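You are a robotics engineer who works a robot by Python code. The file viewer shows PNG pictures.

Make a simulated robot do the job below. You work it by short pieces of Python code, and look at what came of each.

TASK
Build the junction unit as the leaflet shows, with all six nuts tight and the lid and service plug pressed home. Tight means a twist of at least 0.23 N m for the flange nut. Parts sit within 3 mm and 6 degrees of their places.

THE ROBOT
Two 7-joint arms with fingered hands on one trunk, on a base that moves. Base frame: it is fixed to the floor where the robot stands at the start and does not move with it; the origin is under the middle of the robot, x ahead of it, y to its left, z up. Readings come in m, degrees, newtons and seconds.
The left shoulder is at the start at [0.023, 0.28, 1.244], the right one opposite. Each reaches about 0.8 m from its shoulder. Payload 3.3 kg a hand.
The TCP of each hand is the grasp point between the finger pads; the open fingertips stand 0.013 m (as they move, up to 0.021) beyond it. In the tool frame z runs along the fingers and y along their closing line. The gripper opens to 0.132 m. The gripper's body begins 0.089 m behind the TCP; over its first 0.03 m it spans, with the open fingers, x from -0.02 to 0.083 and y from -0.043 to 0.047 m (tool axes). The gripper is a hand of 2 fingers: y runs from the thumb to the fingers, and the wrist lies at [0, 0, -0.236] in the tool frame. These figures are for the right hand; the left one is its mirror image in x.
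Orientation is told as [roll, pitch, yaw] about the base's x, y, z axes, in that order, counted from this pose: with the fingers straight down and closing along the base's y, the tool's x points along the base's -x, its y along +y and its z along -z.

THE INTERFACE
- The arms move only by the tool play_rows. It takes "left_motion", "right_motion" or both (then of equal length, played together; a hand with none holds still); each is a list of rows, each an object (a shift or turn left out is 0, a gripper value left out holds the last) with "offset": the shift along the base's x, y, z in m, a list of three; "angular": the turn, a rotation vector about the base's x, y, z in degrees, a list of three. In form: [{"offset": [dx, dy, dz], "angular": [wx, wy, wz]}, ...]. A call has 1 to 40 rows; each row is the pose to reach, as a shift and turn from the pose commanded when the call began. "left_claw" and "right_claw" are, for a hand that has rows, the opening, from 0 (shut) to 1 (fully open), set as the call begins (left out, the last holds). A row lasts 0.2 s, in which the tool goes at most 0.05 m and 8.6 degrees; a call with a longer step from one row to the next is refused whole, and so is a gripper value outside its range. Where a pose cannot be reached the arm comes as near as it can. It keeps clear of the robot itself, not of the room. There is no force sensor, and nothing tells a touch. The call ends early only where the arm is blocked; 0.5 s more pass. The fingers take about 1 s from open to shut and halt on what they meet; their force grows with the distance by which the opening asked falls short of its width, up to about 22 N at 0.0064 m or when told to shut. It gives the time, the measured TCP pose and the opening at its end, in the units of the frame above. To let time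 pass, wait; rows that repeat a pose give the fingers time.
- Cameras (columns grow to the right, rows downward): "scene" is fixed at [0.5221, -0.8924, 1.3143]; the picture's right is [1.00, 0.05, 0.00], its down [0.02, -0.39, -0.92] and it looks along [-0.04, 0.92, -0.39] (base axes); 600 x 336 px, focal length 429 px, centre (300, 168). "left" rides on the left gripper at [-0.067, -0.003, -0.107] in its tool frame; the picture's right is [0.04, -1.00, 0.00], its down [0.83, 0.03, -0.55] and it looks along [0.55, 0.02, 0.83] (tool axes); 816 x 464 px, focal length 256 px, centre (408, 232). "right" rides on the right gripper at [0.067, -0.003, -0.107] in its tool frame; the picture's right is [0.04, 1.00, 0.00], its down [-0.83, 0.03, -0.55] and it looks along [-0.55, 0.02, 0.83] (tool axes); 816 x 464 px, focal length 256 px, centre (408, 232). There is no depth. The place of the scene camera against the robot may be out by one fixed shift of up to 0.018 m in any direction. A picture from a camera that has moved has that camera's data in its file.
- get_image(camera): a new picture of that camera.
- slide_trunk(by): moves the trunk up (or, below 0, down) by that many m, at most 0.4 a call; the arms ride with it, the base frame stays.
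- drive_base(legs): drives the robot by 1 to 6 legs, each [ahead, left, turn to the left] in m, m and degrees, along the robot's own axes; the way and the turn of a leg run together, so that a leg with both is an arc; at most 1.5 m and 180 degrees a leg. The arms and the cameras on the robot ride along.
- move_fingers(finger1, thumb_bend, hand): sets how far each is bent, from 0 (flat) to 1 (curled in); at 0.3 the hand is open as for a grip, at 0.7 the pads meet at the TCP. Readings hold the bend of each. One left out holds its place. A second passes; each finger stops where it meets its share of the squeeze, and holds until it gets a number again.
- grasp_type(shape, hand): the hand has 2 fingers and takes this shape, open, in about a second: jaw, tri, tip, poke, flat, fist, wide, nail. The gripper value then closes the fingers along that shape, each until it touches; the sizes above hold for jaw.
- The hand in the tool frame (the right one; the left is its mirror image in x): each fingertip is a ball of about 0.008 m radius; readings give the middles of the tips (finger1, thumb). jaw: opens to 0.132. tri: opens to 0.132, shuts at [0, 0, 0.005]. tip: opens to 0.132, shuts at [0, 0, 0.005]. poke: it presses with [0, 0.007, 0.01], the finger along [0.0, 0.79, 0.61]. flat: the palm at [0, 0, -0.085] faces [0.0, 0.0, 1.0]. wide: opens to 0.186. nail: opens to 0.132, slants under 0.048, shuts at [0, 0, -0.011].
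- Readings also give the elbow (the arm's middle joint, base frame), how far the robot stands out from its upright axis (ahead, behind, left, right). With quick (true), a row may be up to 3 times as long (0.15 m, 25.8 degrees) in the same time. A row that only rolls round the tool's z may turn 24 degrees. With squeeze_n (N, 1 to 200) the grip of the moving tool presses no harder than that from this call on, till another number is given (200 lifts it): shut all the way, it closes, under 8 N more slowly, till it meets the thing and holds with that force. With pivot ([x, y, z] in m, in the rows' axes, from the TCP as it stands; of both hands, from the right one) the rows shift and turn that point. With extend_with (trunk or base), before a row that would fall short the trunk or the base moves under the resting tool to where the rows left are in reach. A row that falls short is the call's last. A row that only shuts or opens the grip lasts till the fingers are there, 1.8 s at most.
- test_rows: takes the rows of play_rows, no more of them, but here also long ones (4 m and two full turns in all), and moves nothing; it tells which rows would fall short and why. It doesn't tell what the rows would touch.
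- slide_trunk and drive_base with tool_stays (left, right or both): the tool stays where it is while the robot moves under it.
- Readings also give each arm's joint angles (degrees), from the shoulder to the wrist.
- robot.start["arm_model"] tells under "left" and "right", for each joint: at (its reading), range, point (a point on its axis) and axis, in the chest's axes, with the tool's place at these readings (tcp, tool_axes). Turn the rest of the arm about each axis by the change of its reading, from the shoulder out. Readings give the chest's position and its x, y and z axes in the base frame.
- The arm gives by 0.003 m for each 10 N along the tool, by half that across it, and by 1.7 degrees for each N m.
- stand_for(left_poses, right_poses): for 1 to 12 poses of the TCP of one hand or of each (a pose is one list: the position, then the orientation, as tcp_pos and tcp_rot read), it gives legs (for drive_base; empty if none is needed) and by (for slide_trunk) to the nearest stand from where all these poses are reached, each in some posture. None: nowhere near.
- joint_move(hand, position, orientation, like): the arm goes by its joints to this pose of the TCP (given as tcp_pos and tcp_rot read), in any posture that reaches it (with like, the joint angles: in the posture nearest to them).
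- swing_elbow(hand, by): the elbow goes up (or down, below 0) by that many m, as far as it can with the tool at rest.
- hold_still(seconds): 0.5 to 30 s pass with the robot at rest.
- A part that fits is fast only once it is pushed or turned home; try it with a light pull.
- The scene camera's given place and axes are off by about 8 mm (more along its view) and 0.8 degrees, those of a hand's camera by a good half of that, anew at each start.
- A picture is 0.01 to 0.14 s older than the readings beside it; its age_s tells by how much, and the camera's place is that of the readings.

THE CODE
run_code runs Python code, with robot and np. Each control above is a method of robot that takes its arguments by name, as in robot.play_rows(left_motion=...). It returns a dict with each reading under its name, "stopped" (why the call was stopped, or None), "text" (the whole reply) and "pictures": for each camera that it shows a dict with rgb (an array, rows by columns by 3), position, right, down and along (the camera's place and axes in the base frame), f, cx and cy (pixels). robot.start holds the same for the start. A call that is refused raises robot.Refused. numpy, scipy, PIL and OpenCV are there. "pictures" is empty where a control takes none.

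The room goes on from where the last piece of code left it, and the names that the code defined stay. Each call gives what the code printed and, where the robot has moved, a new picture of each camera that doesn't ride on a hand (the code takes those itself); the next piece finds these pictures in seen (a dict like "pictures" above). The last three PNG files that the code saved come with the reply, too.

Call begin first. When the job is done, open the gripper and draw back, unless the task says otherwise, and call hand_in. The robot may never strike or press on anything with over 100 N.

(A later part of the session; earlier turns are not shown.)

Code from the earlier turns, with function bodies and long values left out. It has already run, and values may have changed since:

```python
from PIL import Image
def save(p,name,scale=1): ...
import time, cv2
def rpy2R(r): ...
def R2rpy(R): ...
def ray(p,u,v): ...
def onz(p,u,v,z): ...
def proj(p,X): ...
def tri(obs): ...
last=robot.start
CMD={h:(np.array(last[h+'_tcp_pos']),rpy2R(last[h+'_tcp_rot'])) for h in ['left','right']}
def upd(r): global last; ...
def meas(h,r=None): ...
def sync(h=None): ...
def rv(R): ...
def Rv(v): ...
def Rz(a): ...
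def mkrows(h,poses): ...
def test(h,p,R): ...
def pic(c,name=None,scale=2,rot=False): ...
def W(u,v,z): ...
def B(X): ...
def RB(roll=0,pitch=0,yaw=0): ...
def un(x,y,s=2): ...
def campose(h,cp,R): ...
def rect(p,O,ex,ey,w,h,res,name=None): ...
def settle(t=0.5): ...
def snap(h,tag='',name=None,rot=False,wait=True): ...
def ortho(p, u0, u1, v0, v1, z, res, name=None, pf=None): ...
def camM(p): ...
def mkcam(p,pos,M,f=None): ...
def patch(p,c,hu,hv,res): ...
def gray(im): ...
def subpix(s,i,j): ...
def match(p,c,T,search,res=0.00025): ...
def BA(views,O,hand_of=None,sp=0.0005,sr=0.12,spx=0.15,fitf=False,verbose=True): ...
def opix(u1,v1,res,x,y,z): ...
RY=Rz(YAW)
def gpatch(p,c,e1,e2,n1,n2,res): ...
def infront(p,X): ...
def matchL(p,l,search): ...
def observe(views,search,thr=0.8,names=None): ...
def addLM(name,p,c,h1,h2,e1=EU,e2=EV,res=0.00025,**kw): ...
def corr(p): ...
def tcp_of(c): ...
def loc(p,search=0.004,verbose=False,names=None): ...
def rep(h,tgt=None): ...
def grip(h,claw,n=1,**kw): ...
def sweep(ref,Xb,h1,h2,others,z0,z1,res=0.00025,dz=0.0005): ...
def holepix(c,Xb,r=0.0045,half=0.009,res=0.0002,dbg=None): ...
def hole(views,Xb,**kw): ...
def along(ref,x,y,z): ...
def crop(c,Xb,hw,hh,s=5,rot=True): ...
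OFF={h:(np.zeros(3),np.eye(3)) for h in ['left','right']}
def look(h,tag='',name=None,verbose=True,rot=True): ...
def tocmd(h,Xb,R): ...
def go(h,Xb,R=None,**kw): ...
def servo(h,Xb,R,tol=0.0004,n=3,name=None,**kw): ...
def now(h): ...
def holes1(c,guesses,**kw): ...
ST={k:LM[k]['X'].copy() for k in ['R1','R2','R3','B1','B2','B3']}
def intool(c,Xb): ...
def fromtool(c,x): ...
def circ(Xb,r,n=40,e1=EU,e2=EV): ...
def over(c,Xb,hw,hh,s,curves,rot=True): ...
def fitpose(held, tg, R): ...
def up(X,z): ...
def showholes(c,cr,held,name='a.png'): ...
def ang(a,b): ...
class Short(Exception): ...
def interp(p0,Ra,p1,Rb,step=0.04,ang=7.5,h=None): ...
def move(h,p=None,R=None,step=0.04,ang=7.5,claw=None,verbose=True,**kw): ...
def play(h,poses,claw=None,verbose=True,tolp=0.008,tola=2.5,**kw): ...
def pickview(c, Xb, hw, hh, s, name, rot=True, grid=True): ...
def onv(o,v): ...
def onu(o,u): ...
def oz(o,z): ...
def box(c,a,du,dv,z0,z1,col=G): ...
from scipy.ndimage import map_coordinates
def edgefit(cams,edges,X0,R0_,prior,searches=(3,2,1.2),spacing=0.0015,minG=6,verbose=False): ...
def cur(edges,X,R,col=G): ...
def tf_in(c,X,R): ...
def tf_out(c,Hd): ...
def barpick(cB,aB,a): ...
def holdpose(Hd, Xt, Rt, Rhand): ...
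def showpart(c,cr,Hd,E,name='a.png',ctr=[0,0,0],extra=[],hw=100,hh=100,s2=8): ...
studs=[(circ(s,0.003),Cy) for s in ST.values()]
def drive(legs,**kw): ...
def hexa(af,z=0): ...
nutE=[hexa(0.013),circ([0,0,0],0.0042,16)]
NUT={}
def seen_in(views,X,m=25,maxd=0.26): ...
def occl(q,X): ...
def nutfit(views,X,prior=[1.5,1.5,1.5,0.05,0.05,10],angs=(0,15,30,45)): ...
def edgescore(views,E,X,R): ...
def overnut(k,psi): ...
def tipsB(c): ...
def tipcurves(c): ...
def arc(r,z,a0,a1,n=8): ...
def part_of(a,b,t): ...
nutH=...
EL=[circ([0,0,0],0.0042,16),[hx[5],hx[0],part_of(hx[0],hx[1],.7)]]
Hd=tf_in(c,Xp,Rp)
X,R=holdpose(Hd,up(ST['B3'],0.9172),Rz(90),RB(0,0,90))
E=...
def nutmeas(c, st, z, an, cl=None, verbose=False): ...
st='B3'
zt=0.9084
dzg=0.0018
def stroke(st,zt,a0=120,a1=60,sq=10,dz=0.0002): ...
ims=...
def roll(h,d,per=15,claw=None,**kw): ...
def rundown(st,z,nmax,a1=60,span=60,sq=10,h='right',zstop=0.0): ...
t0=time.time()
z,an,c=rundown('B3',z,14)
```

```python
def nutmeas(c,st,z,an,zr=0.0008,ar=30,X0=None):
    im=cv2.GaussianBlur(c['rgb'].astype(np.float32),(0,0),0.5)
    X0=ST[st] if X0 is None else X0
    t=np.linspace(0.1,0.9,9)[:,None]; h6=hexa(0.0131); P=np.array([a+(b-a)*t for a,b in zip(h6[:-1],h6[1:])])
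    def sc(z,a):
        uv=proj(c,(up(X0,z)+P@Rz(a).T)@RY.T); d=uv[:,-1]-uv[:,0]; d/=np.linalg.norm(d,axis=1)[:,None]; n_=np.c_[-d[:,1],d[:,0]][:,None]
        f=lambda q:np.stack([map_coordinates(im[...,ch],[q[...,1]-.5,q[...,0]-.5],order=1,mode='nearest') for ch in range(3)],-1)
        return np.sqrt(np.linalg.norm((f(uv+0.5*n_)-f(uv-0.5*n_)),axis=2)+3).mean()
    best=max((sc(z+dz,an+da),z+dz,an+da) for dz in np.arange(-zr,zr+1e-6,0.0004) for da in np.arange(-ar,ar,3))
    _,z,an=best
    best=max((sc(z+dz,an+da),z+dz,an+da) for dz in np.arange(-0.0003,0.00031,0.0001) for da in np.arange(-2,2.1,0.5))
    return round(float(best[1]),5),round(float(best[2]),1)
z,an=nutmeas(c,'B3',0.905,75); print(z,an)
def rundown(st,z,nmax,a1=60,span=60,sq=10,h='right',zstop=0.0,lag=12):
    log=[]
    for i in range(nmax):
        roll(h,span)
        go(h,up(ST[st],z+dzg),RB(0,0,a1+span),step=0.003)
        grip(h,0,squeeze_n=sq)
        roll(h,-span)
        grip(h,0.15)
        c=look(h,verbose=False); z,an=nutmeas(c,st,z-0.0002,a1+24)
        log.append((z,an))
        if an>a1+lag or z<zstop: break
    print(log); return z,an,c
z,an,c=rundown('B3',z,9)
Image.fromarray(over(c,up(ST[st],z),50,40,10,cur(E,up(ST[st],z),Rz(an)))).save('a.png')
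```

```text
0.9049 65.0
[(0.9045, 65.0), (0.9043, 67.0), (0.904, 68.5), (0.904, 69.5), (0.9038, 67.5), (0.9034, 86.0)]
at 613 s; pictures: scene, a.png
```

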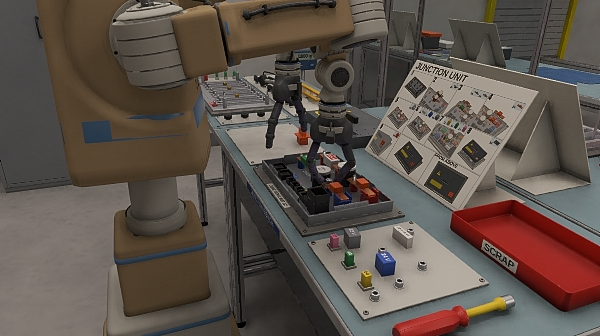

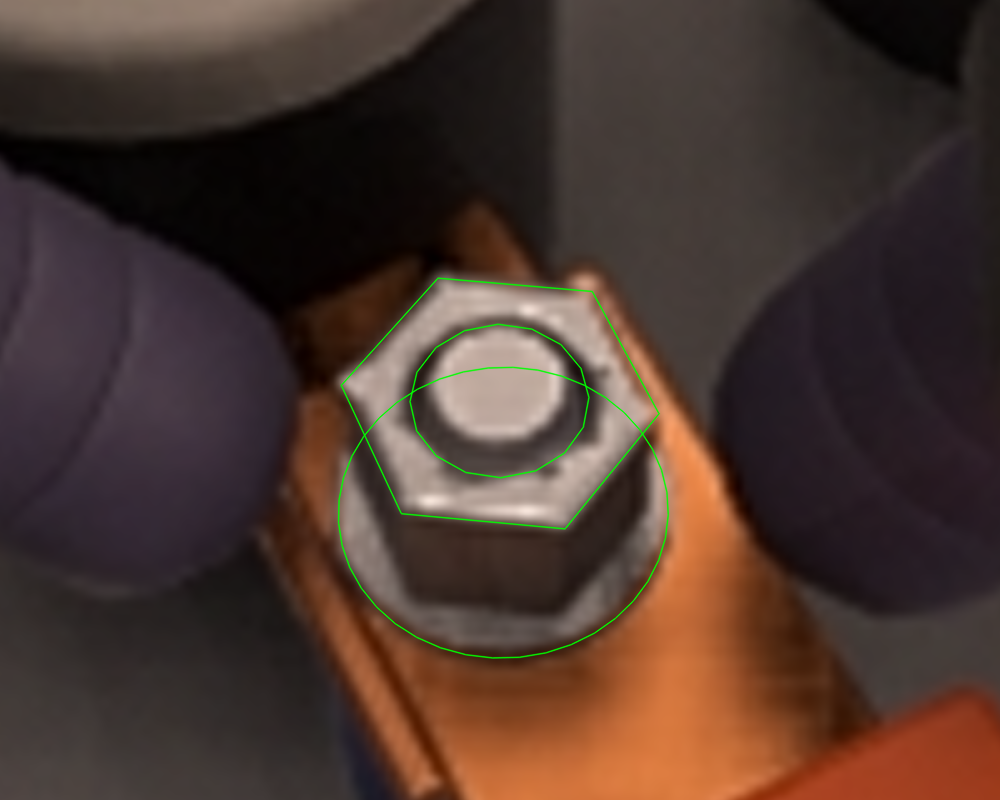

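```python
def yawof(c): return R2rpy(RY.T@c['true'][1])[2]
def twist(st,z,an,turn,sq=200,h='right',dz=0.003):
    c=servo(h,up(ST[st],z+dz),RB(0,0,an+4),step=0.003,n=2,tol=0.0006)
    grip(h,0,squeeze_n=sq); c0=look(h,verbose=False)
    roll(h,-turn,per=5); c1=look(h,verbose=False); o1=last[h+'_opening']
    grip(h,0.15); c2=look(h,verbose=False)
    z2,an2=nutmeas(c2,st,z,an-10)
    print('turn',turn,'yaw gripped',round(yawof(c0),2),'loaded',round(yawof(c1),3),'free',round(yawof(c2),3),'Nm',round((yawof(c1)-yawof(c2))/1.7,3),'open',o1,'nut',z2,an2,'n',c1['n'],c2['n'])
    return z2,an2,[over(q,up(ST[st],z),40,40,6,[]) for q in (c0,c1,c2)]
z,an,i1=twist('B3',z,an,22)
z,an,i2=twist('B3',z,an,30)
Image.fromarray(np.vstack([np.hstack(i1),np.hstack(i2)])).save('a.png')
```

```text
look right n 10 B [ 0.4785 -0.2435  0.906 ] rpy [ 0.09  0.3  89.62] off [-0.3  2.2 -1.5] [-0.03  0.36 -0.23] open 0.0199 J [102.9, 0.4, -113.7, 88.8, -66.9, 12.3, -1.2]
 look right n 10 B [ 0.4785 -0.2438  0.9067] rpy [-0.03 -0.18 90.11] off [-0.3  2.5 -1.3] [ 0.15  0.32 -0.12] open 0.0199 J [103.0, 1.0, -113.6, 89.5, -66.5, 12.0, -1.5]
turn 22 yaw gripped 90.06 loaded 68.392 free 68.307 Nm 0.05 open 0.009 nut 0.9037 71.0 n 9 9
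 look right n 10 B [ 0.4784 -0.244   0.9069] rpy [ 0.06  0.09 75.11] off [-0.2  1.7 -1.1] [0.09 0.32 0.19] open 0.0201 J [101.3, 1.3, -110.9, 88.6, -69.7, 10.7, 12.1]
turn 30 yaw gripped 75.05 loaded 45.174 free 45.287 Nm -0.066 open 0.0115 nut 0.9036 54.5 n 11 11
at 627 s; pictures: scene, a.png
```

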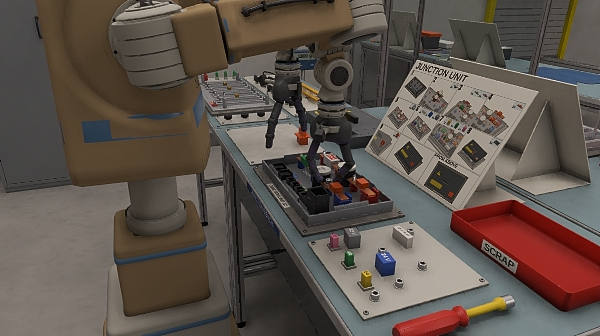

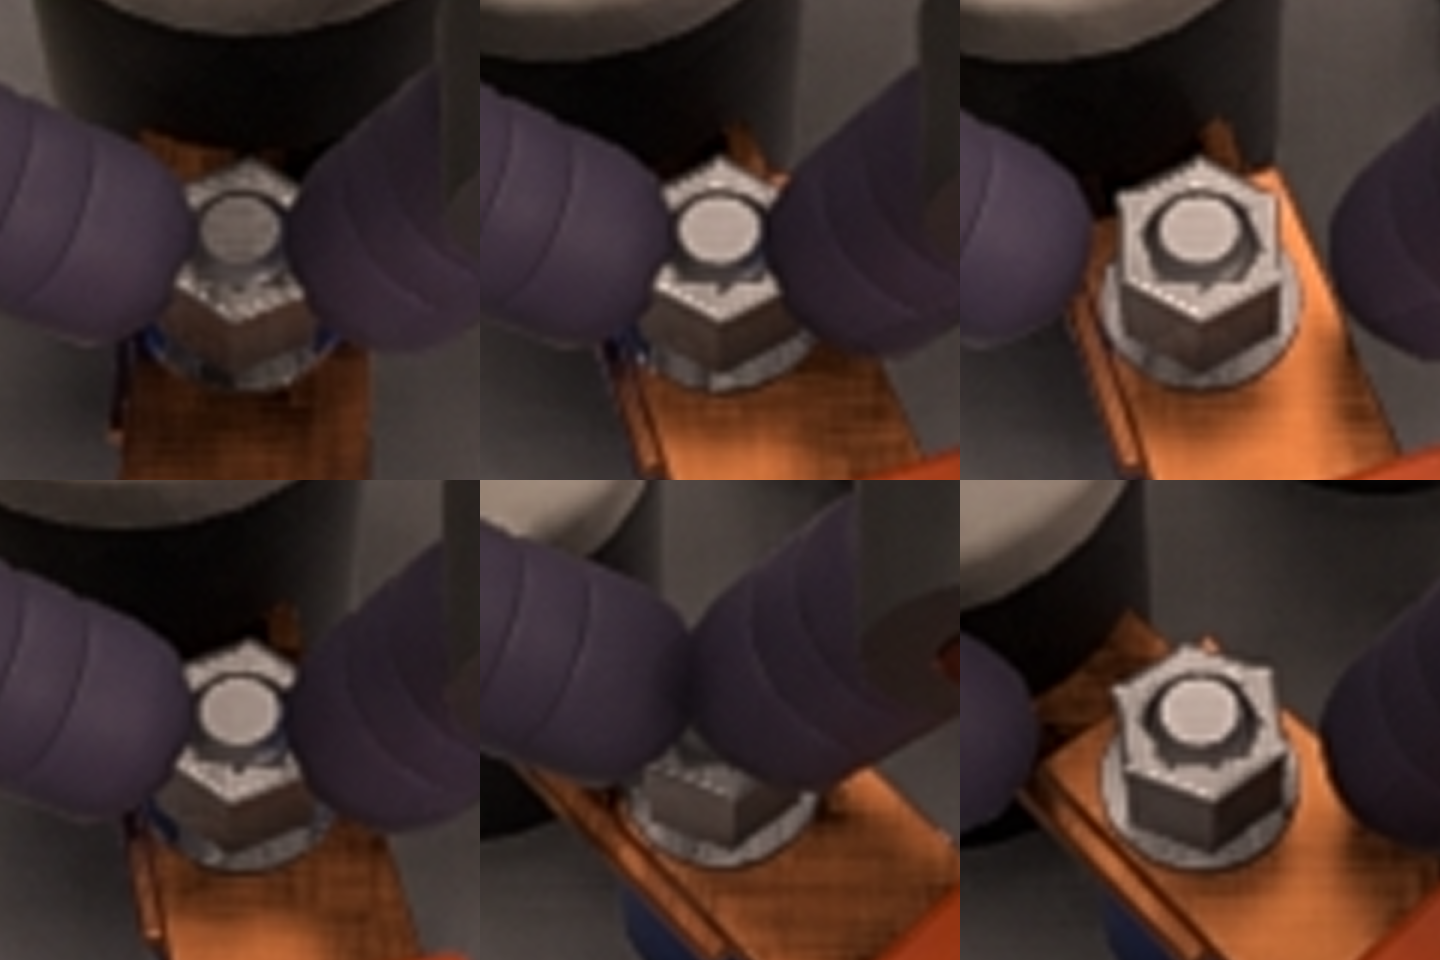

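```python
NS={'B3':(z,an)}
def picknut(k,psi):
    h='right'
    c,Xf,af=overnut(k,psi)
    z_,a_=nutmeas(c,None,0.8677,NUT[k][1],zr=0.0004,ar=9,X0=Xf)
    if np.linalg.norm(Xf[:2]-NUT[k][0][:2])>0.001 or edgescore([c],[hexa(0.013)],Xf,Rz(af))<25: 
        Image.fromarray(over(c,Xf,100,70,7,cur(nutE,Xf,Rz(af)))).save('a.png'); raise Exception('nut not where expected')
    psi=psi+((a_-psi+30)%60-30)
    c=servo(h,up(Xf,0.876),RB(0,0,psi),step=0.004,n=1)
    c=servo(h,up(Xf,0.8705),RB(0,0,psi),step=0.003,n=2,tol=0.0007)
    grip(h,0,squeeze_n=8)
    cg=look(h); Xg,Rg=edgefit([cg],nutH[:4],Xf,Rz(psi),[1.5,1.5,0.02,0.05,0.05,0.05],spacing=0.0008,searches=(2,1.5,1),verbose=True); Hd=tf_in(cg,Xg,Rz(psi)); print('in hand',Hd[0])
    go(h,up(Xf,0.90),step=0.005); go(h,up(Xf,0.965),step=0.02); c=look(h)
    assert 0.007<last['right_opening']<0.013
    return Hd
def hovernut(st,Hd,name='a.png',obs=None):
    h='right'
    go(h,up(ST[st],0.965),RB(0,0,90),step=0.025); c=look(h)
    c=servo(h,up(ST[st],0.925),RB(0,0,90),step=0.008,n=1)
    Xp,Rp=tf_out(c,Hd)
    Xp,Rp=edgefit([c],nutH,Xp,Rp,[0.5,1,0.02,8,0.5,0.5],spacing=0.0008,searches=(1.5,1.2,1),verbose=True); Hd=tf_in(c,Xp,Rp); print('in hand',Hd[0])
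    cl=look('left',verbose=False)
    showpart(c,cl,Hd,E,name,extra=studs,hw=35,hh=35,s2=20)
    return Hd
go('right',up(ST['B3'],0.965),RB(0,0,60),step=0.01)
go('left',[0.50,-0.08,0.98],RB(0,0,110),step=0.03)
Hd=picknut('N3',73.8)
Hd=hovernut('R3',Hd)
```

```text
look right n 8 B [ 0.5195 -0.5474  0.9502] rpy [-0.04 -0.02 73.53] off [-1.4 -0.3 -0.8] [-0.06  0.09  0.09] open 0.0226 J [116.9, 42.9, -129.5, 92.0, -68.0, 17.7, -27.5]
 look right n 6 B [ 0.5204 -0.544   0.8882] rpy [-0.   -0.06 73.52] off [-0.8  1.6 -0.7] [-0.01  0.07 -0.19] open 0.0226 J [105.8, 43.1, -125.4, 88.8, -64.9, 11.0, -28.7]
 look right n 6 B [ 0.5204 -0.5455  0.8874] rpy [ 0.06 -0.12 74.02] off [-0.1  2.  -1.3] [0.12 0.1  0.02] open 0.0226 J [105.8, 43.2, -125.5, 88.6, -64.8, 11.2, -29.5]
 edgefit dx [-0.07  0.22 -0.   -0.    0.   -1.8 ] n 45 / 46 med 0.48
 look right n 5 B [ 0.5192 -0.5453  0.8761] rpy [ 0.05 -0.08 74.02] off [-0.6  2.3 -1.2] [0.22 0.13 0.25] open 0.0226 J [104.1, 43.1, -125.6, 88.2, -63.6, 10.2, -29.6]
 look right n 5 B [ 0.5188 -0.5462  0.8714] rpy [ 0.16  0.38 73.53] off [-1.4  1.8 -0.3] [-0.1   0.39 -0.03] open 0.0226 J [103.4, 42.7, -125.7, 87.6, -63.4, 9.9, -29.2]
 look right n 5 B [ 0.5204 -0.5457  0.87  ] rpy [-0.28 -0.1  73.99] off [-0.7  1.7 -0.8] [-0.09  0.09  0.17] open 0.0228 J [103.1, 43.0, -125.6, 87.7, -62.7, 9.5, -29.7]
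 look right n 5 B [ 0.5202 -0.5457  0.8699] rpy [-0.29 -0.13 74.01] off [-0.9  1.8 -0.9] [-0.05  0.07  0.18] open 0.0094 J [103.1, 43.1, -125.6, 87.8, -62.7, 9.5, -29.7]
 edgefit dx [-0.03 -0.1   0.    0.    0.    0.  ] n 39 / 40 med 0.26
in hand [0.0003 0.0006 0.0021]
 look right n 10 B [ 0.5214 -0.5464  0.965 ] rpy [-0.2  -0.13 74.  ] off [ 0.9  1.  -1. ] [-0.03  0.16  0.18] open 0.0094 J [115.7, 44.3, -122.2, 90.7, -75.1, 16.9, -30.2]
 look right n 10 B [ 0.5439 -0.2424  0.9652] rpy [-0.15 -0.2  89.79] off [ 0.4  2.7 -0.8] [ 0.17  0.01 -0.03] open 0.0094 J [109.5, -4.6, -116.2, 68.1, -70.5, 26.9, -16.6]
 look right n 9 B [ 0.5436 -0.2452  0.9241] rpy [ 0.15  0.25 89.8 ] off [-0.4  1.5 -1.7] [-0.08  0.16 -0.23] open 0.0094 J [104.4, -5.1, -118.2, 66.8, -67.9, 23.4, -16.6]
 edgefit dx [ 0.53 -0.03  0.    0.5  -0.03  0.03] n 54 / 56 med 0.22
in hand [0.0003 0.     0.0021]
part [ 0.5436 -0.2456  0.922 ] [ 0.41  0.23 89.62]
at 652 s; pictures: scene, a.png
```

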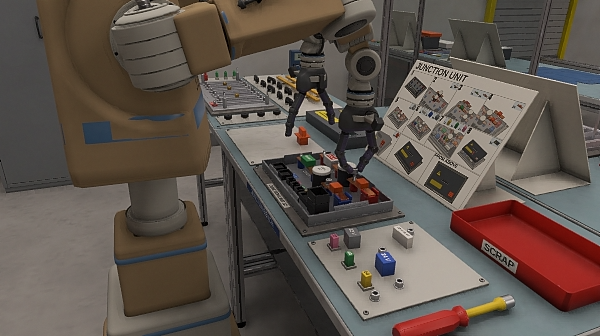

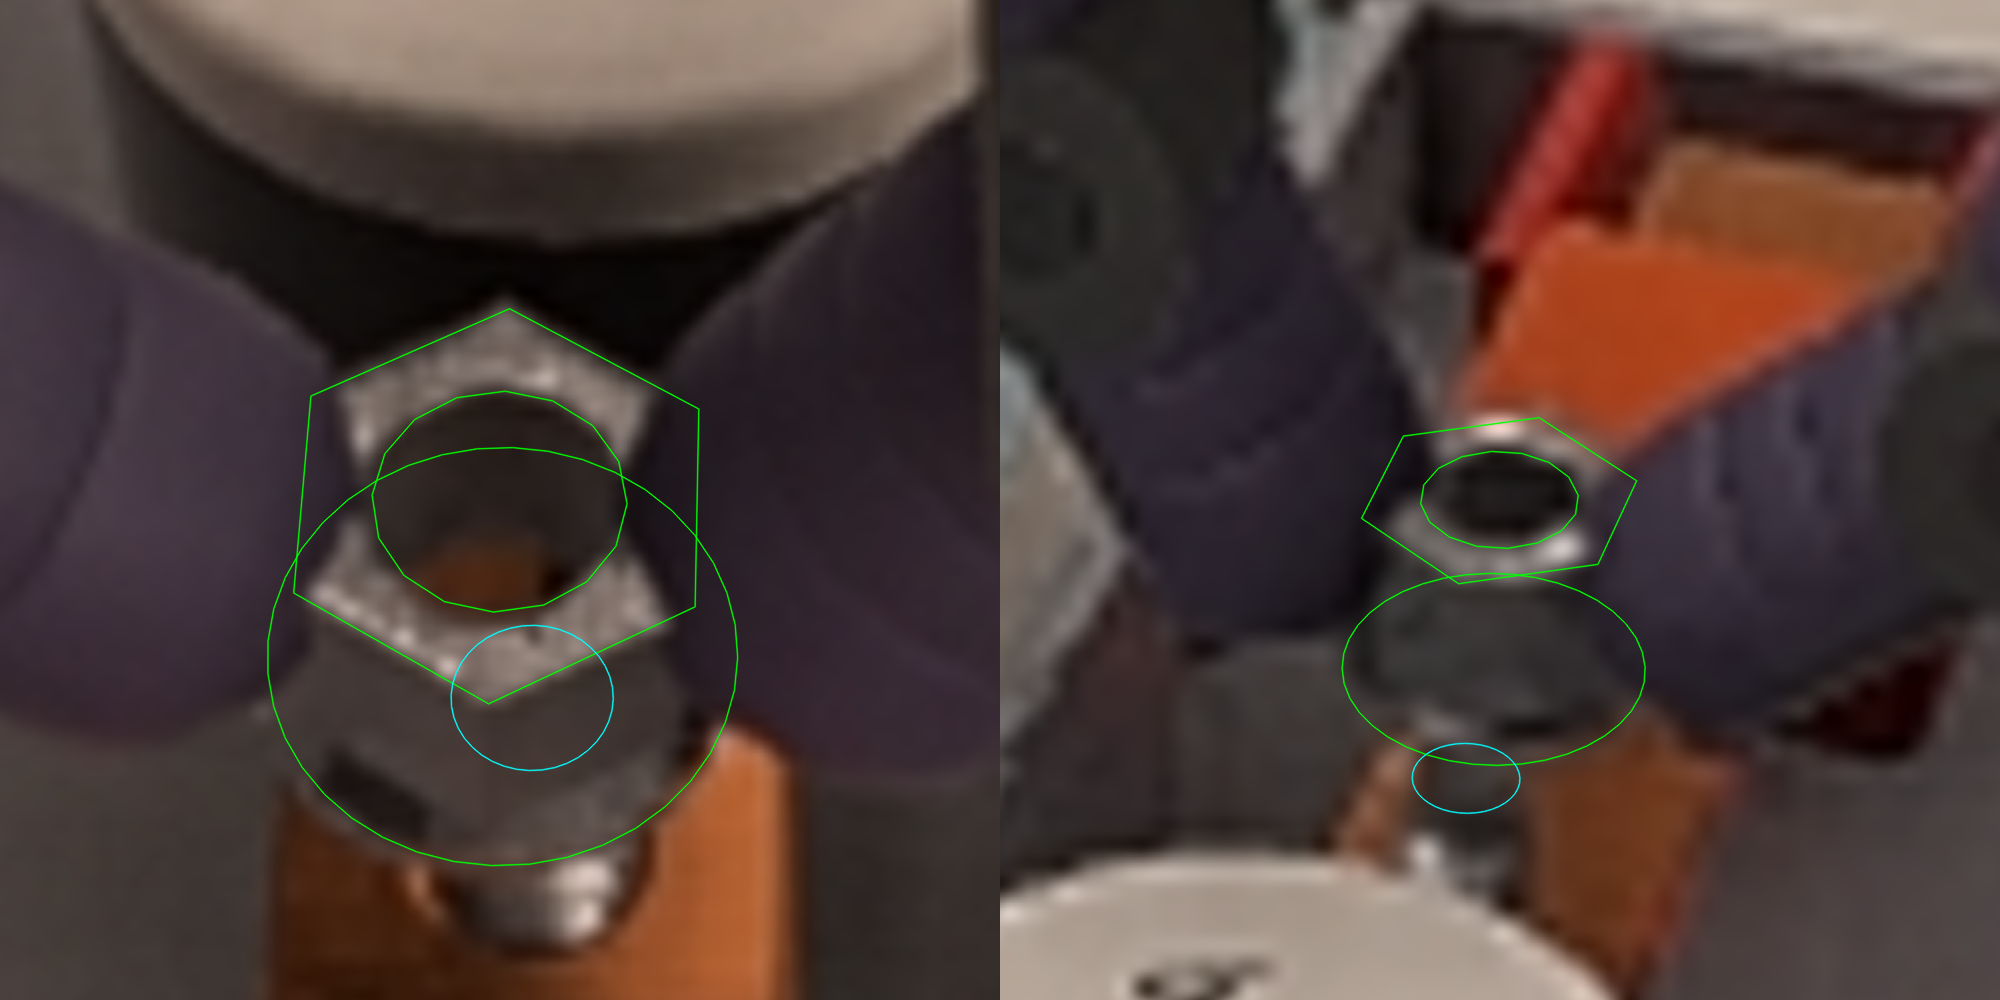

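```python
def lowernut(st,Hd):
    h='right'
    X,R=holdpose(Hd,up(ST[st],0.9178),Rz(90),RB(0,0,90))
    c=servo(h,X,R,step=0.003,tol=0.0005,n=4)
    for zt in [0.9140,0.9110,0.9081]:
        go(h,up(X,X[2]-0.9178+zt),R,step=0.001); c=look(h,verbose=False)
        Xp,Rp=tf_out(c,Hd)
        X2,R2=edgefit([c],nutH[2:],Xp,Rp,[0.5,0.02,1.5,0.1,0.1,0.5],spacing=0.0008,searches=(2,1.2,1))
        print('  nut',Xp,'slip mm',np.round((X2-Xp)*1000,1),'off',np.round(B(OFF[h][0])*1000,1))
        if zt>0.909 and (X2[2]-Xp[2]>0.001):
            Image.fromarray(over(c,Xp,50,40,10,cur(E,Xp,Rp)+studs)).save('a.png'); raise Exception('nut met something early')
    go(h,up(X,X[2]-0.9178+0.9081),RB(0,0,60),step=0.003); grip(h,0.15)
    c=look(h); z,an=nutmeas(c,st,0.9083,63); print('started',z,an)
    return z,an,c
def rundown(st,z,nmax,a1=60,span=60,sq=10,h='right',zstop=0.90415,lag=14,zmin=0.9066):
    log=[]
    for i in range(nmax):
        roll(h,span)
        go(h,up(ST[st],max(zmin,z+dzg)),RB(0,0,a1+span),step=0.003)
        grip(h,0,squeeze_n=sq)
        roll(h,-span)
        grip(h,0.15)
        c=look(h,verbose=False); z,an=nutmeas(c,st,z-0.0002,a1+24,zr=0.0004)
        log.append((z,an))
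        if an>a1+lag or z<zstop: break
    print(log); NS[st]=(z,an); return z,an,c
z,an,c=lowernut('R3',Hd); i1=over(c,up(ST['R3'],z),50,40,8,cur(E,up(ST['R3'],z),Rz(an)))
z,an,c=rundown('R3',z,24); i2=over(c,up(ST['R3'],z),50,40,8,cur(E,up(ST['R3'],z),Rz(an)))
Image.fromarray(np.hstack([i1,i2])).save('a.png')
```

```text
look right n 10 B [ 0.5442 -0.244   0.9203] rpy [ 0.16 -0.2  90.34] off [-0.7  1.3 -1.3] [ 0.12  0.32 -0.07] open 0.0094 J [103.8, -5.0, -118.3, 66.7, -67.2, 23.1, -17.2]
 look right n 10 B [ 0.545  -0.2433  0.9199] rpy [-0.24 -0.01 90.35] off [-0.2  1.8 -1.3] [0.13 0.08 0.1 ] open 0.0094 J [103.8, -5.2, -118.4, 66.7, -67.2, 22.7, -16.9]
 look right n 10 B [ 0.5441 -0.244   0.9206] rpy [-0.24 -0.01 90.34] off [-0.6  1.6 -0.7] [ 0.14 -0.17  0.27] open 0.0094 J [103.9, -4.9, -118.2, 67.3, -67.2, 22.5, -16.7]
 look right n 9 B [ 0.5442 -0.2441  0.9191] rpy [ 0.47  0.25 89.85] off [-0.9  1.3 -1.6] [-0.11  0.3  -0.06] open 0.0094 J [103.6, -5.8, -118.8, 65.4, -67.6, 23.8, -17.2]
  nut [ 0.5452 -0.2438  0.9146] slip mm [ 0.1 -0.  -0. ] off [-0.1  1.6 -0.9]
  nut [ 0.5439 -0.2437  0.9103] slip mm [ 0.2 -0.  -0.1] off [-0.6  1.9 -1.6]
  nut [ 0.5447 -0.2439  0.9082] slip mm [ 0.2 -0.  -0.1] off [-0.4  2.1 -1.5]
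 look right n 5 B [ 0.5446 -0.2444  0.9109] rpy [ 0.29 -0.06 60.38] off [-0.2  1.5 -0.9] [0.09 0.14 0.3 ] open 0.019 J [99.4, -4.4, -112.3, 63.0, -72.9, 17.8, 8.1]
started 0.9084 61.5
[(0.9082, 62.5), (0.908, 63.0), (0.9077, 66.0), (0.9075, 65.5), (0.9074, 66.0), (0.9071, 66.0), (0.9069, 65.0), (0.9067, 65.5), (0.9065, 65.0), (0.9063, 66.5), (0.906, 65.5), (0.9059, 66.5), (0.9056, 66.0), (0.9054, 65.5), (0.9052, 65.0), (0.905, 65.0), (0.9048, 65.5), (0.9046, 64.5), (0.9044, 64.0), (0.9043, 68.0), (0.9039, 66.0)]
at 786 s; pictures: scene, a.png
```

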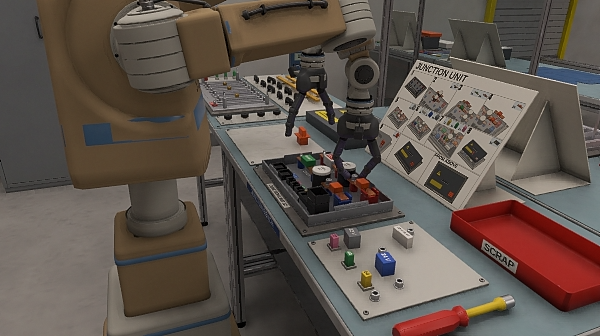

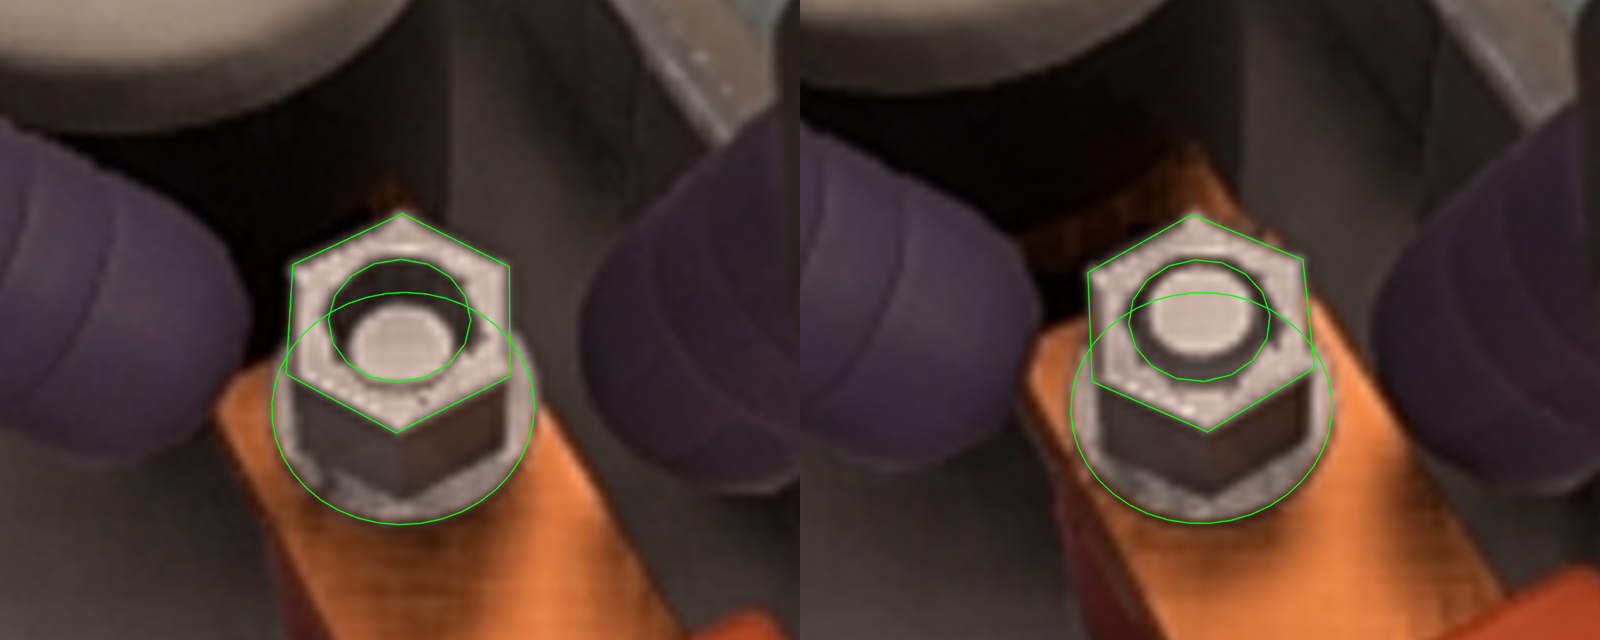

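```python
go('right',up(ST['R3'],0.965),RB(0,0,60),step=0.01)
Hd=picknut('N4',88.7)
drive([[0,0.085,0]]); look('right'); look('left')
Hd=hovernut('B2',Hd)
```

```text
look right n 7 B [ 0.4753 -0.4824  0.9498] rpy [ 0.25  0.09 88.66] off [-2.2  2.5 -1. ] [-0.06  0.23  0.06] open 0.0227 J [118.3, 41.2, -125.0, 109.7, -68.2, 13.6, -23.9]
 look right n 6 B [ 0.4782 -0.4847  0.8878] rpy [ 0.26  0.06 88.65] off [-1.   1.1 -1.3] [-0.12  0.49  0.01] open 0.0227 J [106.9, 41.0, -124.4, 105.3, -64.2, 5.4, -26.8]
 look right n 7 B [ 0.4772 -0.4835  0.8882] rpy [-0.33 -0.29 88.65] off [-0.9  0.8 -1.1] [ 0.16  0.15 -0.03] open 0.0227 J [107.0, 41.7, -124.2, 106.4, -63.9, 4.6, -26.4]
 edgefit dx [ 0.22  0.11 -0.   -0.    0.   -5.68] n 46 / 46 med 0.45
Traceback (most recent call last):
  File "code68", line 3, in <module>
    Hd=picknut('N4',88.7)
  File "code66", line 8, in picknut
    Image.fromarray(over(c,Xf,100,70,7,cur(nutE,Xf,Rz(af)))).save('a.png'); raise Exception('nut not where expected')
                                                                            ^^^^^^^^^^^^^^^^^^^^^^^^^^^^^^^^^^^^^^^^^
Exception: nut not where expected
at 795 s; pictures: scene, a.png
```

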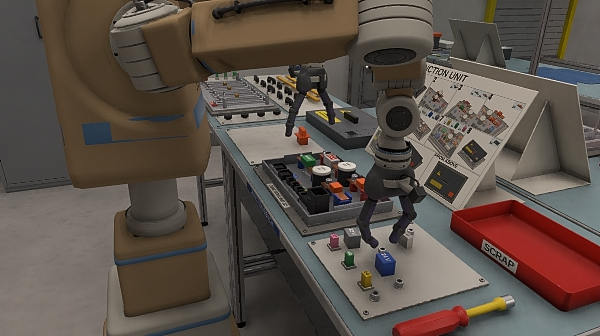

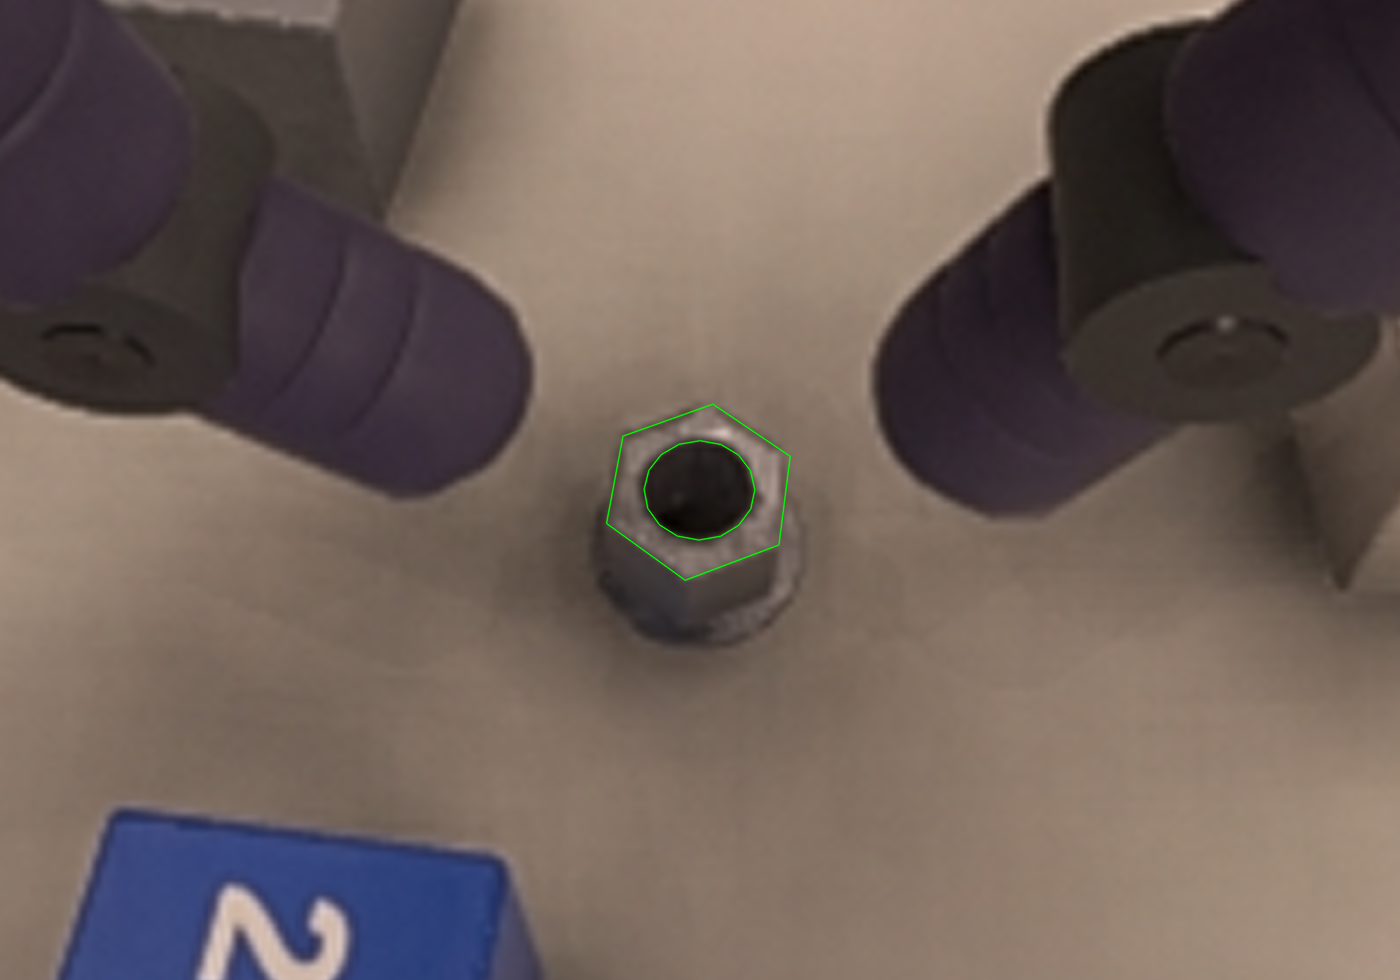

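```python
def picknut(k,psi,again=False):
    h='right'
    if again:
        c=look(h); Xf,Rf=edgefit([c],nutE,up(NUT[k][0],0.8677),Rz(NUT[k][1]),[1.5,1.5,0.05,0.05,0.05,5]); af=rv(Rf)[2]
    else: c,Xf,af=overnut(k,psi)
    z_,a_=nutmeas(c,None,0.8677,NUT[k][1],zr=0.0004,ar=9,X0=Xf); sc=edgescore([c],[nutE[1]],Xf,Rz(af)); print('nut',Xf,z_,a_,sc)
    if np.linalg.norm(Xf[:2]-NUT[k][0][:2])>0.001 or sc<30: 
        Image.fromarray(over(c,Xf,100,70,7,cur(nutE,Xf,Rz(af)))).save('a.png'); raise Exception('nut not where expected')
    psi=psi+((a_-psi+30)%60-30)
    c=servo(h,up(Xf,0.876),RB(0,0,psi),step=0.004,n=1)
    c=servo(h,up(Xf,0.8705),RB(0,0,psi),step=0.003,n=2,tol=0.0007)
    grip(h,0,squeeze_n=8)
    cg=look(h); Xg,Rg=edgefit([cg],nutH[:4],Xf,Rz(psi),[1.5,1.5,0.02,0.05,0.05,0.05],spacing=0.0008,searches=(2,1.5,1),verbose=True); Hd=tf_in(cg,Xg,Rz(psi)); print('in hand',Hd[0])
    go(h,up(Xf,0.90),step=0.005); go(h,up(Xf,0.965),step=0.02); c=look(h)
    assert 0.007<last['right_opening']<0.013
    return Hd
Hd=picknut('N4',88.7,True)
drive([[0,0.085,0]]); look('right'); look('left')
Hd=hovernut('B2',Hd)
```

```text
look right n 7 B [ 0.4772 -0.4835  0.8882] rpy [-0.33 -0.29 88.65] off [-0.9  0.9 -1.1] [ 0.16  0.15 -0.03] open 0.0227 J [107.0, 41.7, -124.2, 106.4, -63.9, 4.6, -26.4]
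nut [ 0.4771 -0.4833  0.8677] 0.8673 33.7 85.29921
 look right n 4 B [ 0.4768 -0.4831  0.8763] rpy [ 0.12 -0.1  93.8 ] off [-1.2  1.  -0.8] [0.26 0.28 0.07] open 0.0227 J [105.4, 40.7, -125.1, 104.9, -62.6, 4.1, -31.9]
 look right n 4 B [ 0.4771 -0.4831  0.87  ] rpy [-0.04  0.49 93.81] off [-1.2  1.2 -1.3] [-0.23  0.21  0.17] open 0.0233 J [104.4, 40.1, -125.3, 104.6, -62.3, 3.0, -31.7]
 look right n 4 B [ 0.4773 -0.4833  0.87  ] rpy [-0.15 -0.03 93.8 ] off [-1.   1.2 -1.8] [-0.19  0.06  0.27] open 0.0233 J [104.4, 40.6, -125.2, 104.5, -61.9, 3.2, -32.2]
 look right n 5 B [ 0.4766 -0.4837  0.8697] rpy [-0.2  -0.02 93.79] off [-1.7  0.7 -2.1] [-0.19  0.02  0.26] open 0.0109 J [104.4, 40.8, -125.2, 104.8, -61.9, 2.9, -32.1]
 edgefit dx [-0.3   0.33  0.    0.    0.   -0.  ] n 38 / 40 med 0.22
in hand [-0.0008 -0.0003  0.002 ]
 look right n 11 B [ 0.4788 -0.4832  0.9667] rpy [-0.17  0.01 93.81] off [ 0.   0.7 -0.4] [-0.22  0.04  0.28] open 0.0104 J [119.1, 42.1, -121.8, 109.2, -71.7, 15.0, -29.9]
drive None base [ 0.1    -0.0814] 25.0
 look right n 15 B [ 0.4791 -0.3977  0.9665] rpy [-0.13 -0.24 93.75] off [ 0.  -0.7 -0.3] [ 0.05 -0.03 -0.05] open 0.0104 J [119.1, 42.2, -121.8, 109.1, -71.6, 15.2, -30.0]
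 look left n 17 B [0.5002 0.0046 0.9795] rpy [ -0.    -0.27 110.12] off [-1.1  0.9  0.2] [-0.03 -0.01 -0.08] open 0.1314 J [116.6, 0.7, -116.6, 87.5, -65.0, 26.5, 16.7]
 look right n 8 B [ 0.4796 -0.1652  0.9649] rpy [ 0.   -0.01 90.14] off [ 1.2 -1.9 -0.3] [ 0.05 -0.02  0.09] open 0.01 J [110.8, 3.3, -109.5, 92.6, -70.8, 18.7, -1.0]
 look right n 9 B [ 0.4774 -0.1636  0.9242] rpy [ 0.01 -0.04 90.15] off [ 0.2 -1.5 -1.1] [ 0.09 -0.01  0.24] open 0.01 J [105.6, 2.4, -112.0, 91.7, -68.3, 13.7, -0.9]
 edgefit dx [-0.37 -0.28  0.   -0.62  4.14 -0.03] n 54 / 56 med 0.29
in hand [-0.0005  0.0001  0.002 ]
part [ 0.4773 -0.163   0.9222] [ 2.95  3.89 89.98]
at 813 s; pictures: scene, a.png
```

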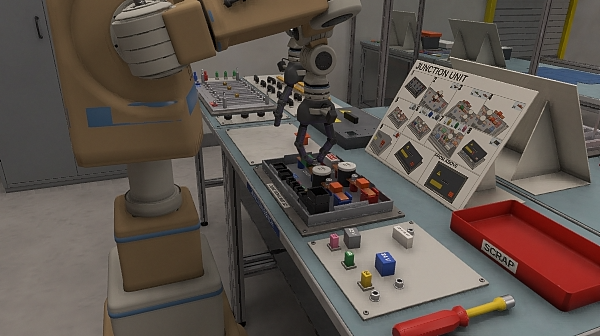

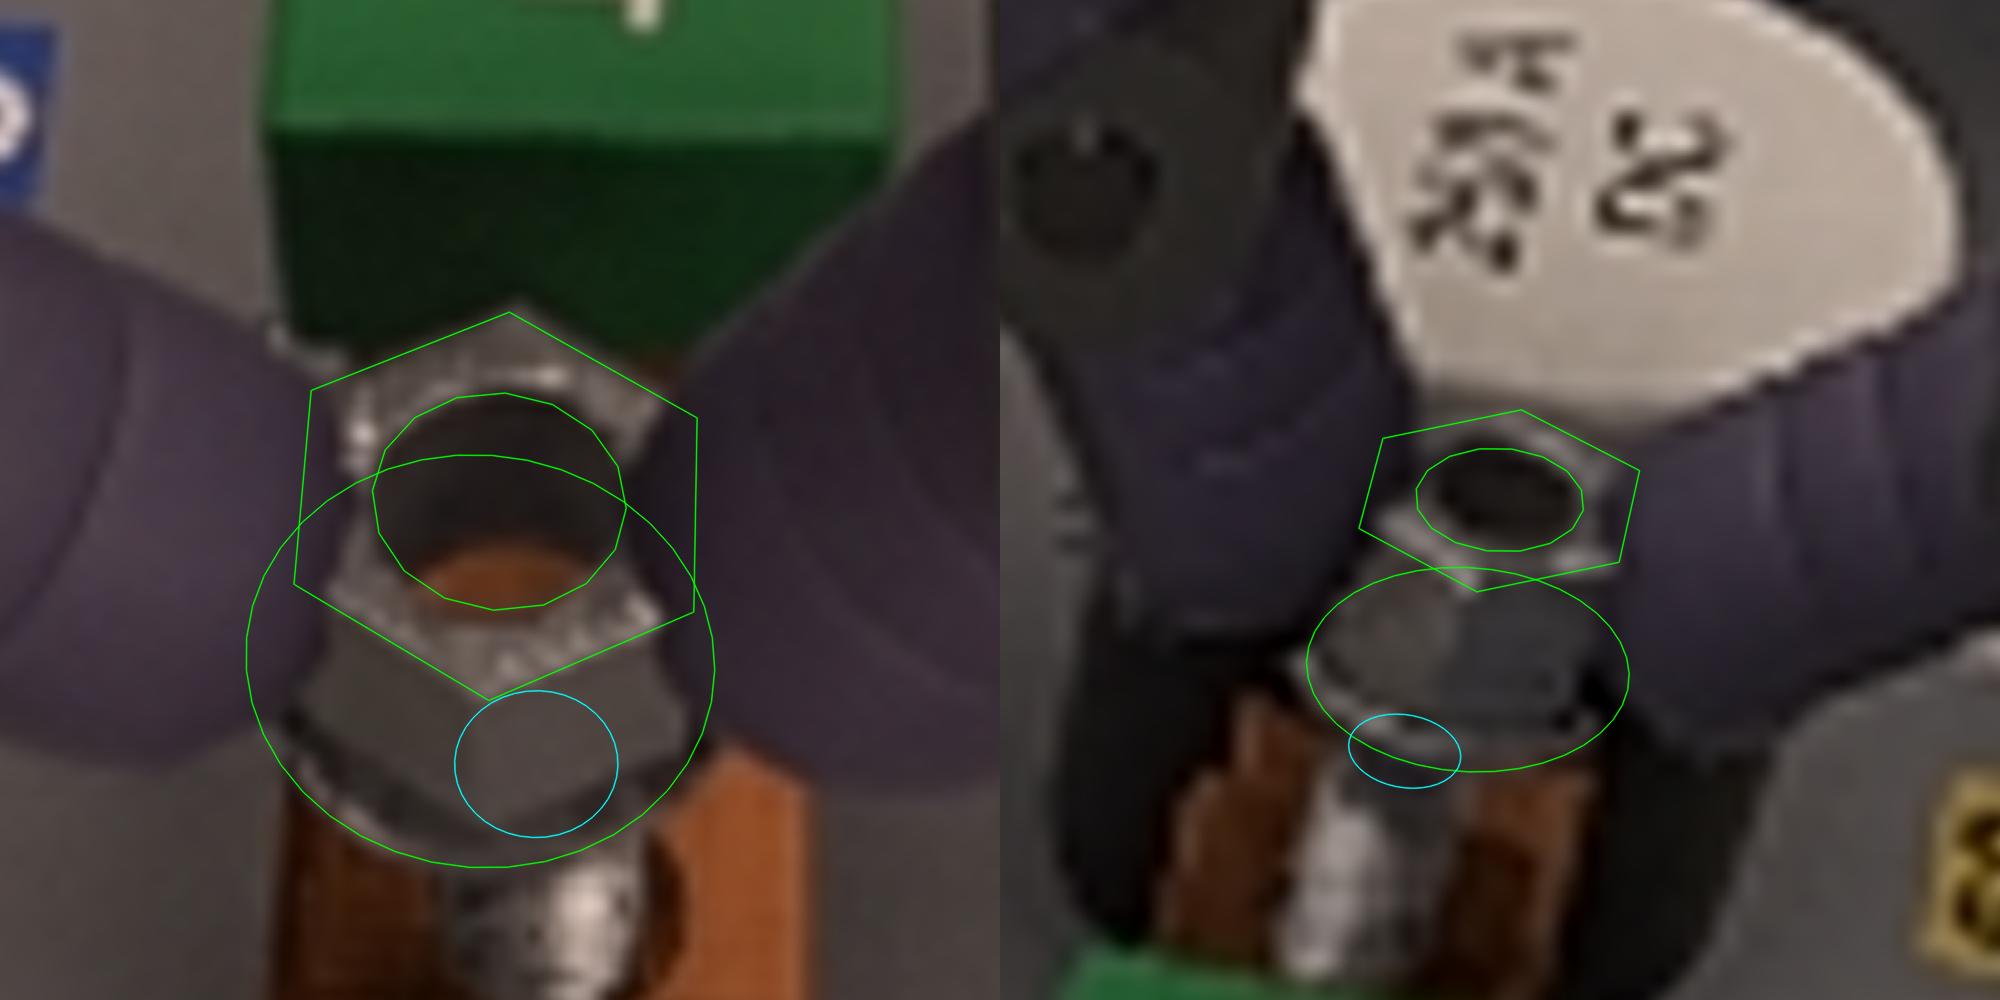

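```python
RLEV=RB(0,0,90).T@RY@Rz(90)
def donut(st,Hd):
    z,an,c=lowernut(st,(Hd[0],RLEV)); i1=over(c,up(ST[st],z),50,40,8,cur(E,up(ST[st],z),Rz(an)))
    z,an,c=rundown(st,z,24); i2=over(c,up(ST[st],z),50,40,8,cur(E,up(ST[st],z),Rz(an)))
    Image.fromarray(np.hstack([i1,i2])).save('b.png')
    go('right',up(ST[st],0.965),RB(0,0,60),step=0.01)
donut('B2',Hd)
```

```text
look right n 10 B [ 0.4788 -0.1638  0.92  ] rpy [ 0.06 -0.06 89.66] off [ 0.5 -0.7 -1. ] [ 0.15  0.05 -0.1 ] open 0.01 J [105.0, 2.2, -112.3, 91.0, -68.0, 13.4, -0.9]
 look right n 10 B [ 0.4787 -0.1646  0.9202] rpy [ 0.12 -0.04 90.16] off [ 0.6 -0.8 -0.5] [0.19 0.17 0.06] open 0.01 J [105.1, 2.4, -112.4, 91.2, -68.0, 13.5, -1.5]
  nut [ 0.4777 -0.1637  0.9142] slip mm [ 0.1 -0.  -0. ] off [-0.  -0.5 -0.3]
  nut [ 0.4786 -0.1639  0.9109] slip mm [ 0.8 -0.   0.1] off [ 0.1 -0.4 -0.4]
  nut [ 0.4778 -0.1643  0.9089] slip mm [ 0.8 -0.   0.3] off [-0.5 -0.7  0.4]
 look right n 12 B [ 0.4794 -0.1646  0.9094] rpy [-0.08  0.03 59.9 ] off [ 0.4 -0.8 -0.3] [-0.1   0.08 -0.17] open 0.0209 J [100.5, 3.1, -108.3, 89.3, -72.4, 9.5, 26.4]
started 0.908 62.5
[(0.9079, 64.5), (0.9078, 62.0), (0.9074, 64.5), (0.9072, 66.0), (0.907, 67.5), (0.9072, 63.0), (0.9066, 69.0), (0.9062, 67.0), (0.9061, 66.5), (0.9058, 69.0), (0.9058, 65.5), (0.9056, 67.0), (0.9052, 66.5), (0.9051, 65.0), (0.9048, 67.0), (0.9053, 67.0), (0.9045, 65.5), (0.9048, 67.0), (0.9047, 64.5), (0.9044, 64.0), (0.9042, 64.5), (0.9042, 65.5), (0.904, 70.0)]
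at 959 s; pictures: scene, b.png
```

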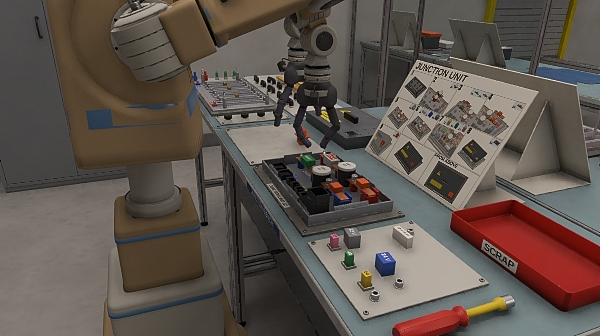

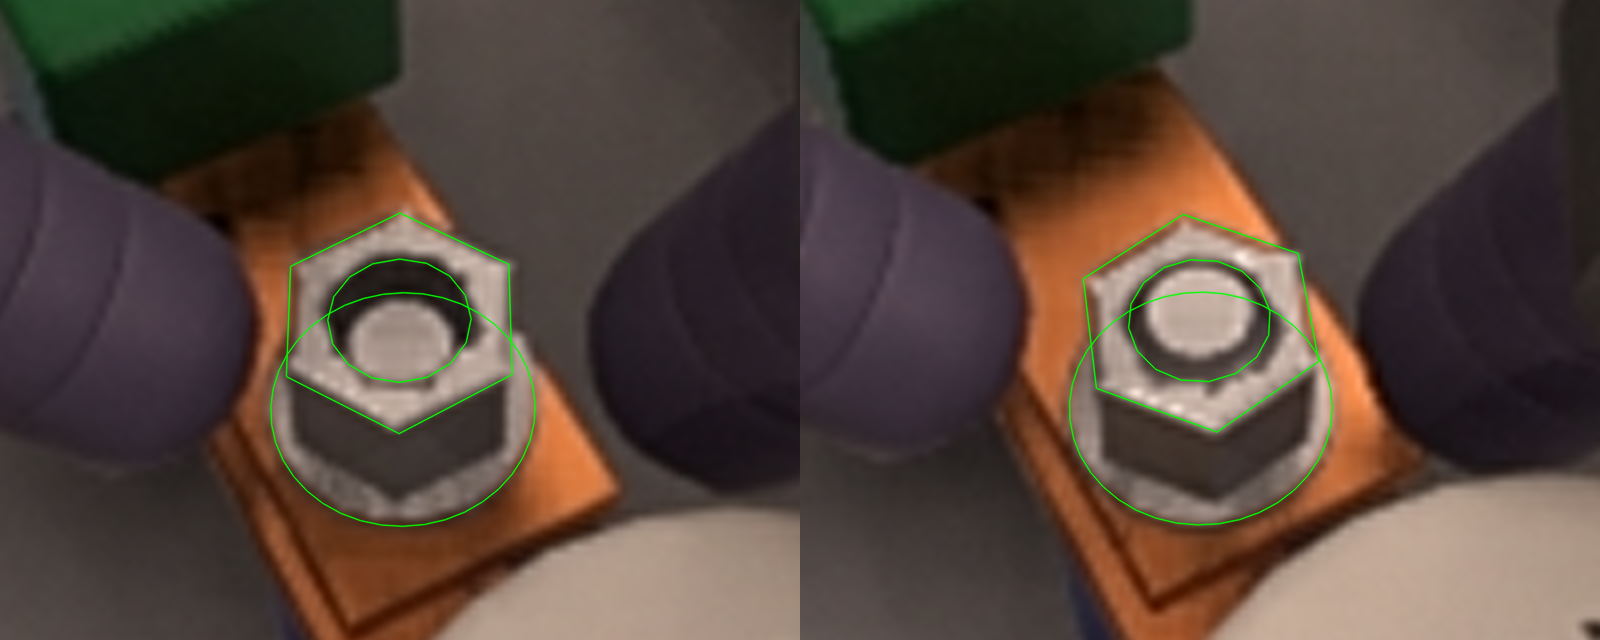

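```python
Hd=picknut('N1',3.7)
Hd=hovernut('R2',Hd)
```

```text
look right n 8 B [ 0.5661 -0.4449  0.9496] rpy [-0.11 -0.02  3.49] off [ 0.  -1.2 -0.6] [-0.02 -0.03  0.01] open 0.0234 J [110.6, 34.2, -123.3, 74.6, -72.8, 21.0, 35.5]
 look right n 3 B [ 0.566  -0.4435  0.8873] rpy [-0.12 -0.    3.48] off [ 0.5 -0.7 -1.3] [-0.13 -0.04 -0.21] open 0.0234 J [102.0, 33.9, -123.2, 72.5, -66.6, 16.3, 36.0]
 look right n 3 B [ 0.5657 -0.4438  0.8886] rpy [-0.07  0.02  3.99] off [ 0.6 -0.4 -0.7] [-0.2  -0.02  0.08] open 0.0234 J [102.2, 33.9, -123.2, 72.6, -66.7, 16.5, 35.4]
 edgefit dx [-0.19 -0.24 -0.   -0.    0.   -7.7 ] n 45 / 46 med 0.64
nut [ 0.5653 -0.4443  0.8677] 0.867 0.2 81.74722
 look right n 3 B [ 0.5647 -0.4447  0.8764] rpy [0.2  0.33 0.32] off [-0.1 -0.8 -0.3] [-0.    0.31  0.2 ] open 0.0234 J [100.1, 34.0, -122.5, 71.4, -66.0, 15.8, 38.3]
 look right n 3 B [ 0.5658 -0.4446  0.8702] rpy [ 0.05 -0.11 -0.17] off [ 0.4 -1.1 -0.7] [ 0.05  0.2  -0.17] open 0.0234 J [99.2, 34.0, -122.4, 71.3, -65.3, 14.8, 38.9]
 look right n 3 B [ 0.5657 -0.4446  0.8703] rpy [ 0.04 -0.12 -0.18] off [ 0.4 -1.1 -0.5] [ 0.04  0.19 -0.18] open 0.0083 J [99.3, 34.0, -122.4, 71.3, -65.3, 14.8, 38.9]
 edgefit dx [ 0.43  0.49 -0.    0.    0.    0.  ] n 37 / 40 med 0.47
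in hand [-0.      0.0007  0.0026]
 look right n 9 B [ 0.5647 -0.4442  0.9654] rpy [ 0.01 -0.19 -0.21] off [-0.2 -0.9 -0.2] [ 0.01  0.12 -0.21] open 0.0082 J [111.8, 34.7, -121.6, 75.0, -75.4, 21.1, 38.5]
 look right n 12 B [ 0.5457 -0.1644  0.9634] rpy [-0.25  0.21 90.25] off [ 1.  -1.2 -1.8] [-0.2  -0.13  0.04] open 0.0082 J [112.8, -4.7, -122.4, 71.3, -63.9, 30.7, -13.2]
 look right n 7 B [ 0.5443 -0.1624  0.9256] rpy [ 0.12 -0.43 90.24] off [ 0.8  0.4 -1.2] [ 0.22 -0.01  0.28] open 0.0102 J [107.8, -4.9, -123.5, 70.4, -61.4, 27.0, -12.9]
 edgefit dx [-0.07  0.25 -0.    2.44  0.21  0.11] n 52 / 56 med 0.16
in hand [-0.0003  0.0008  0.0026]
part [ 0.5435 -0.1621  0.923 ] [ 2.39 -1.94 90.71]
at 980 s; pictures: scene, a.png
```

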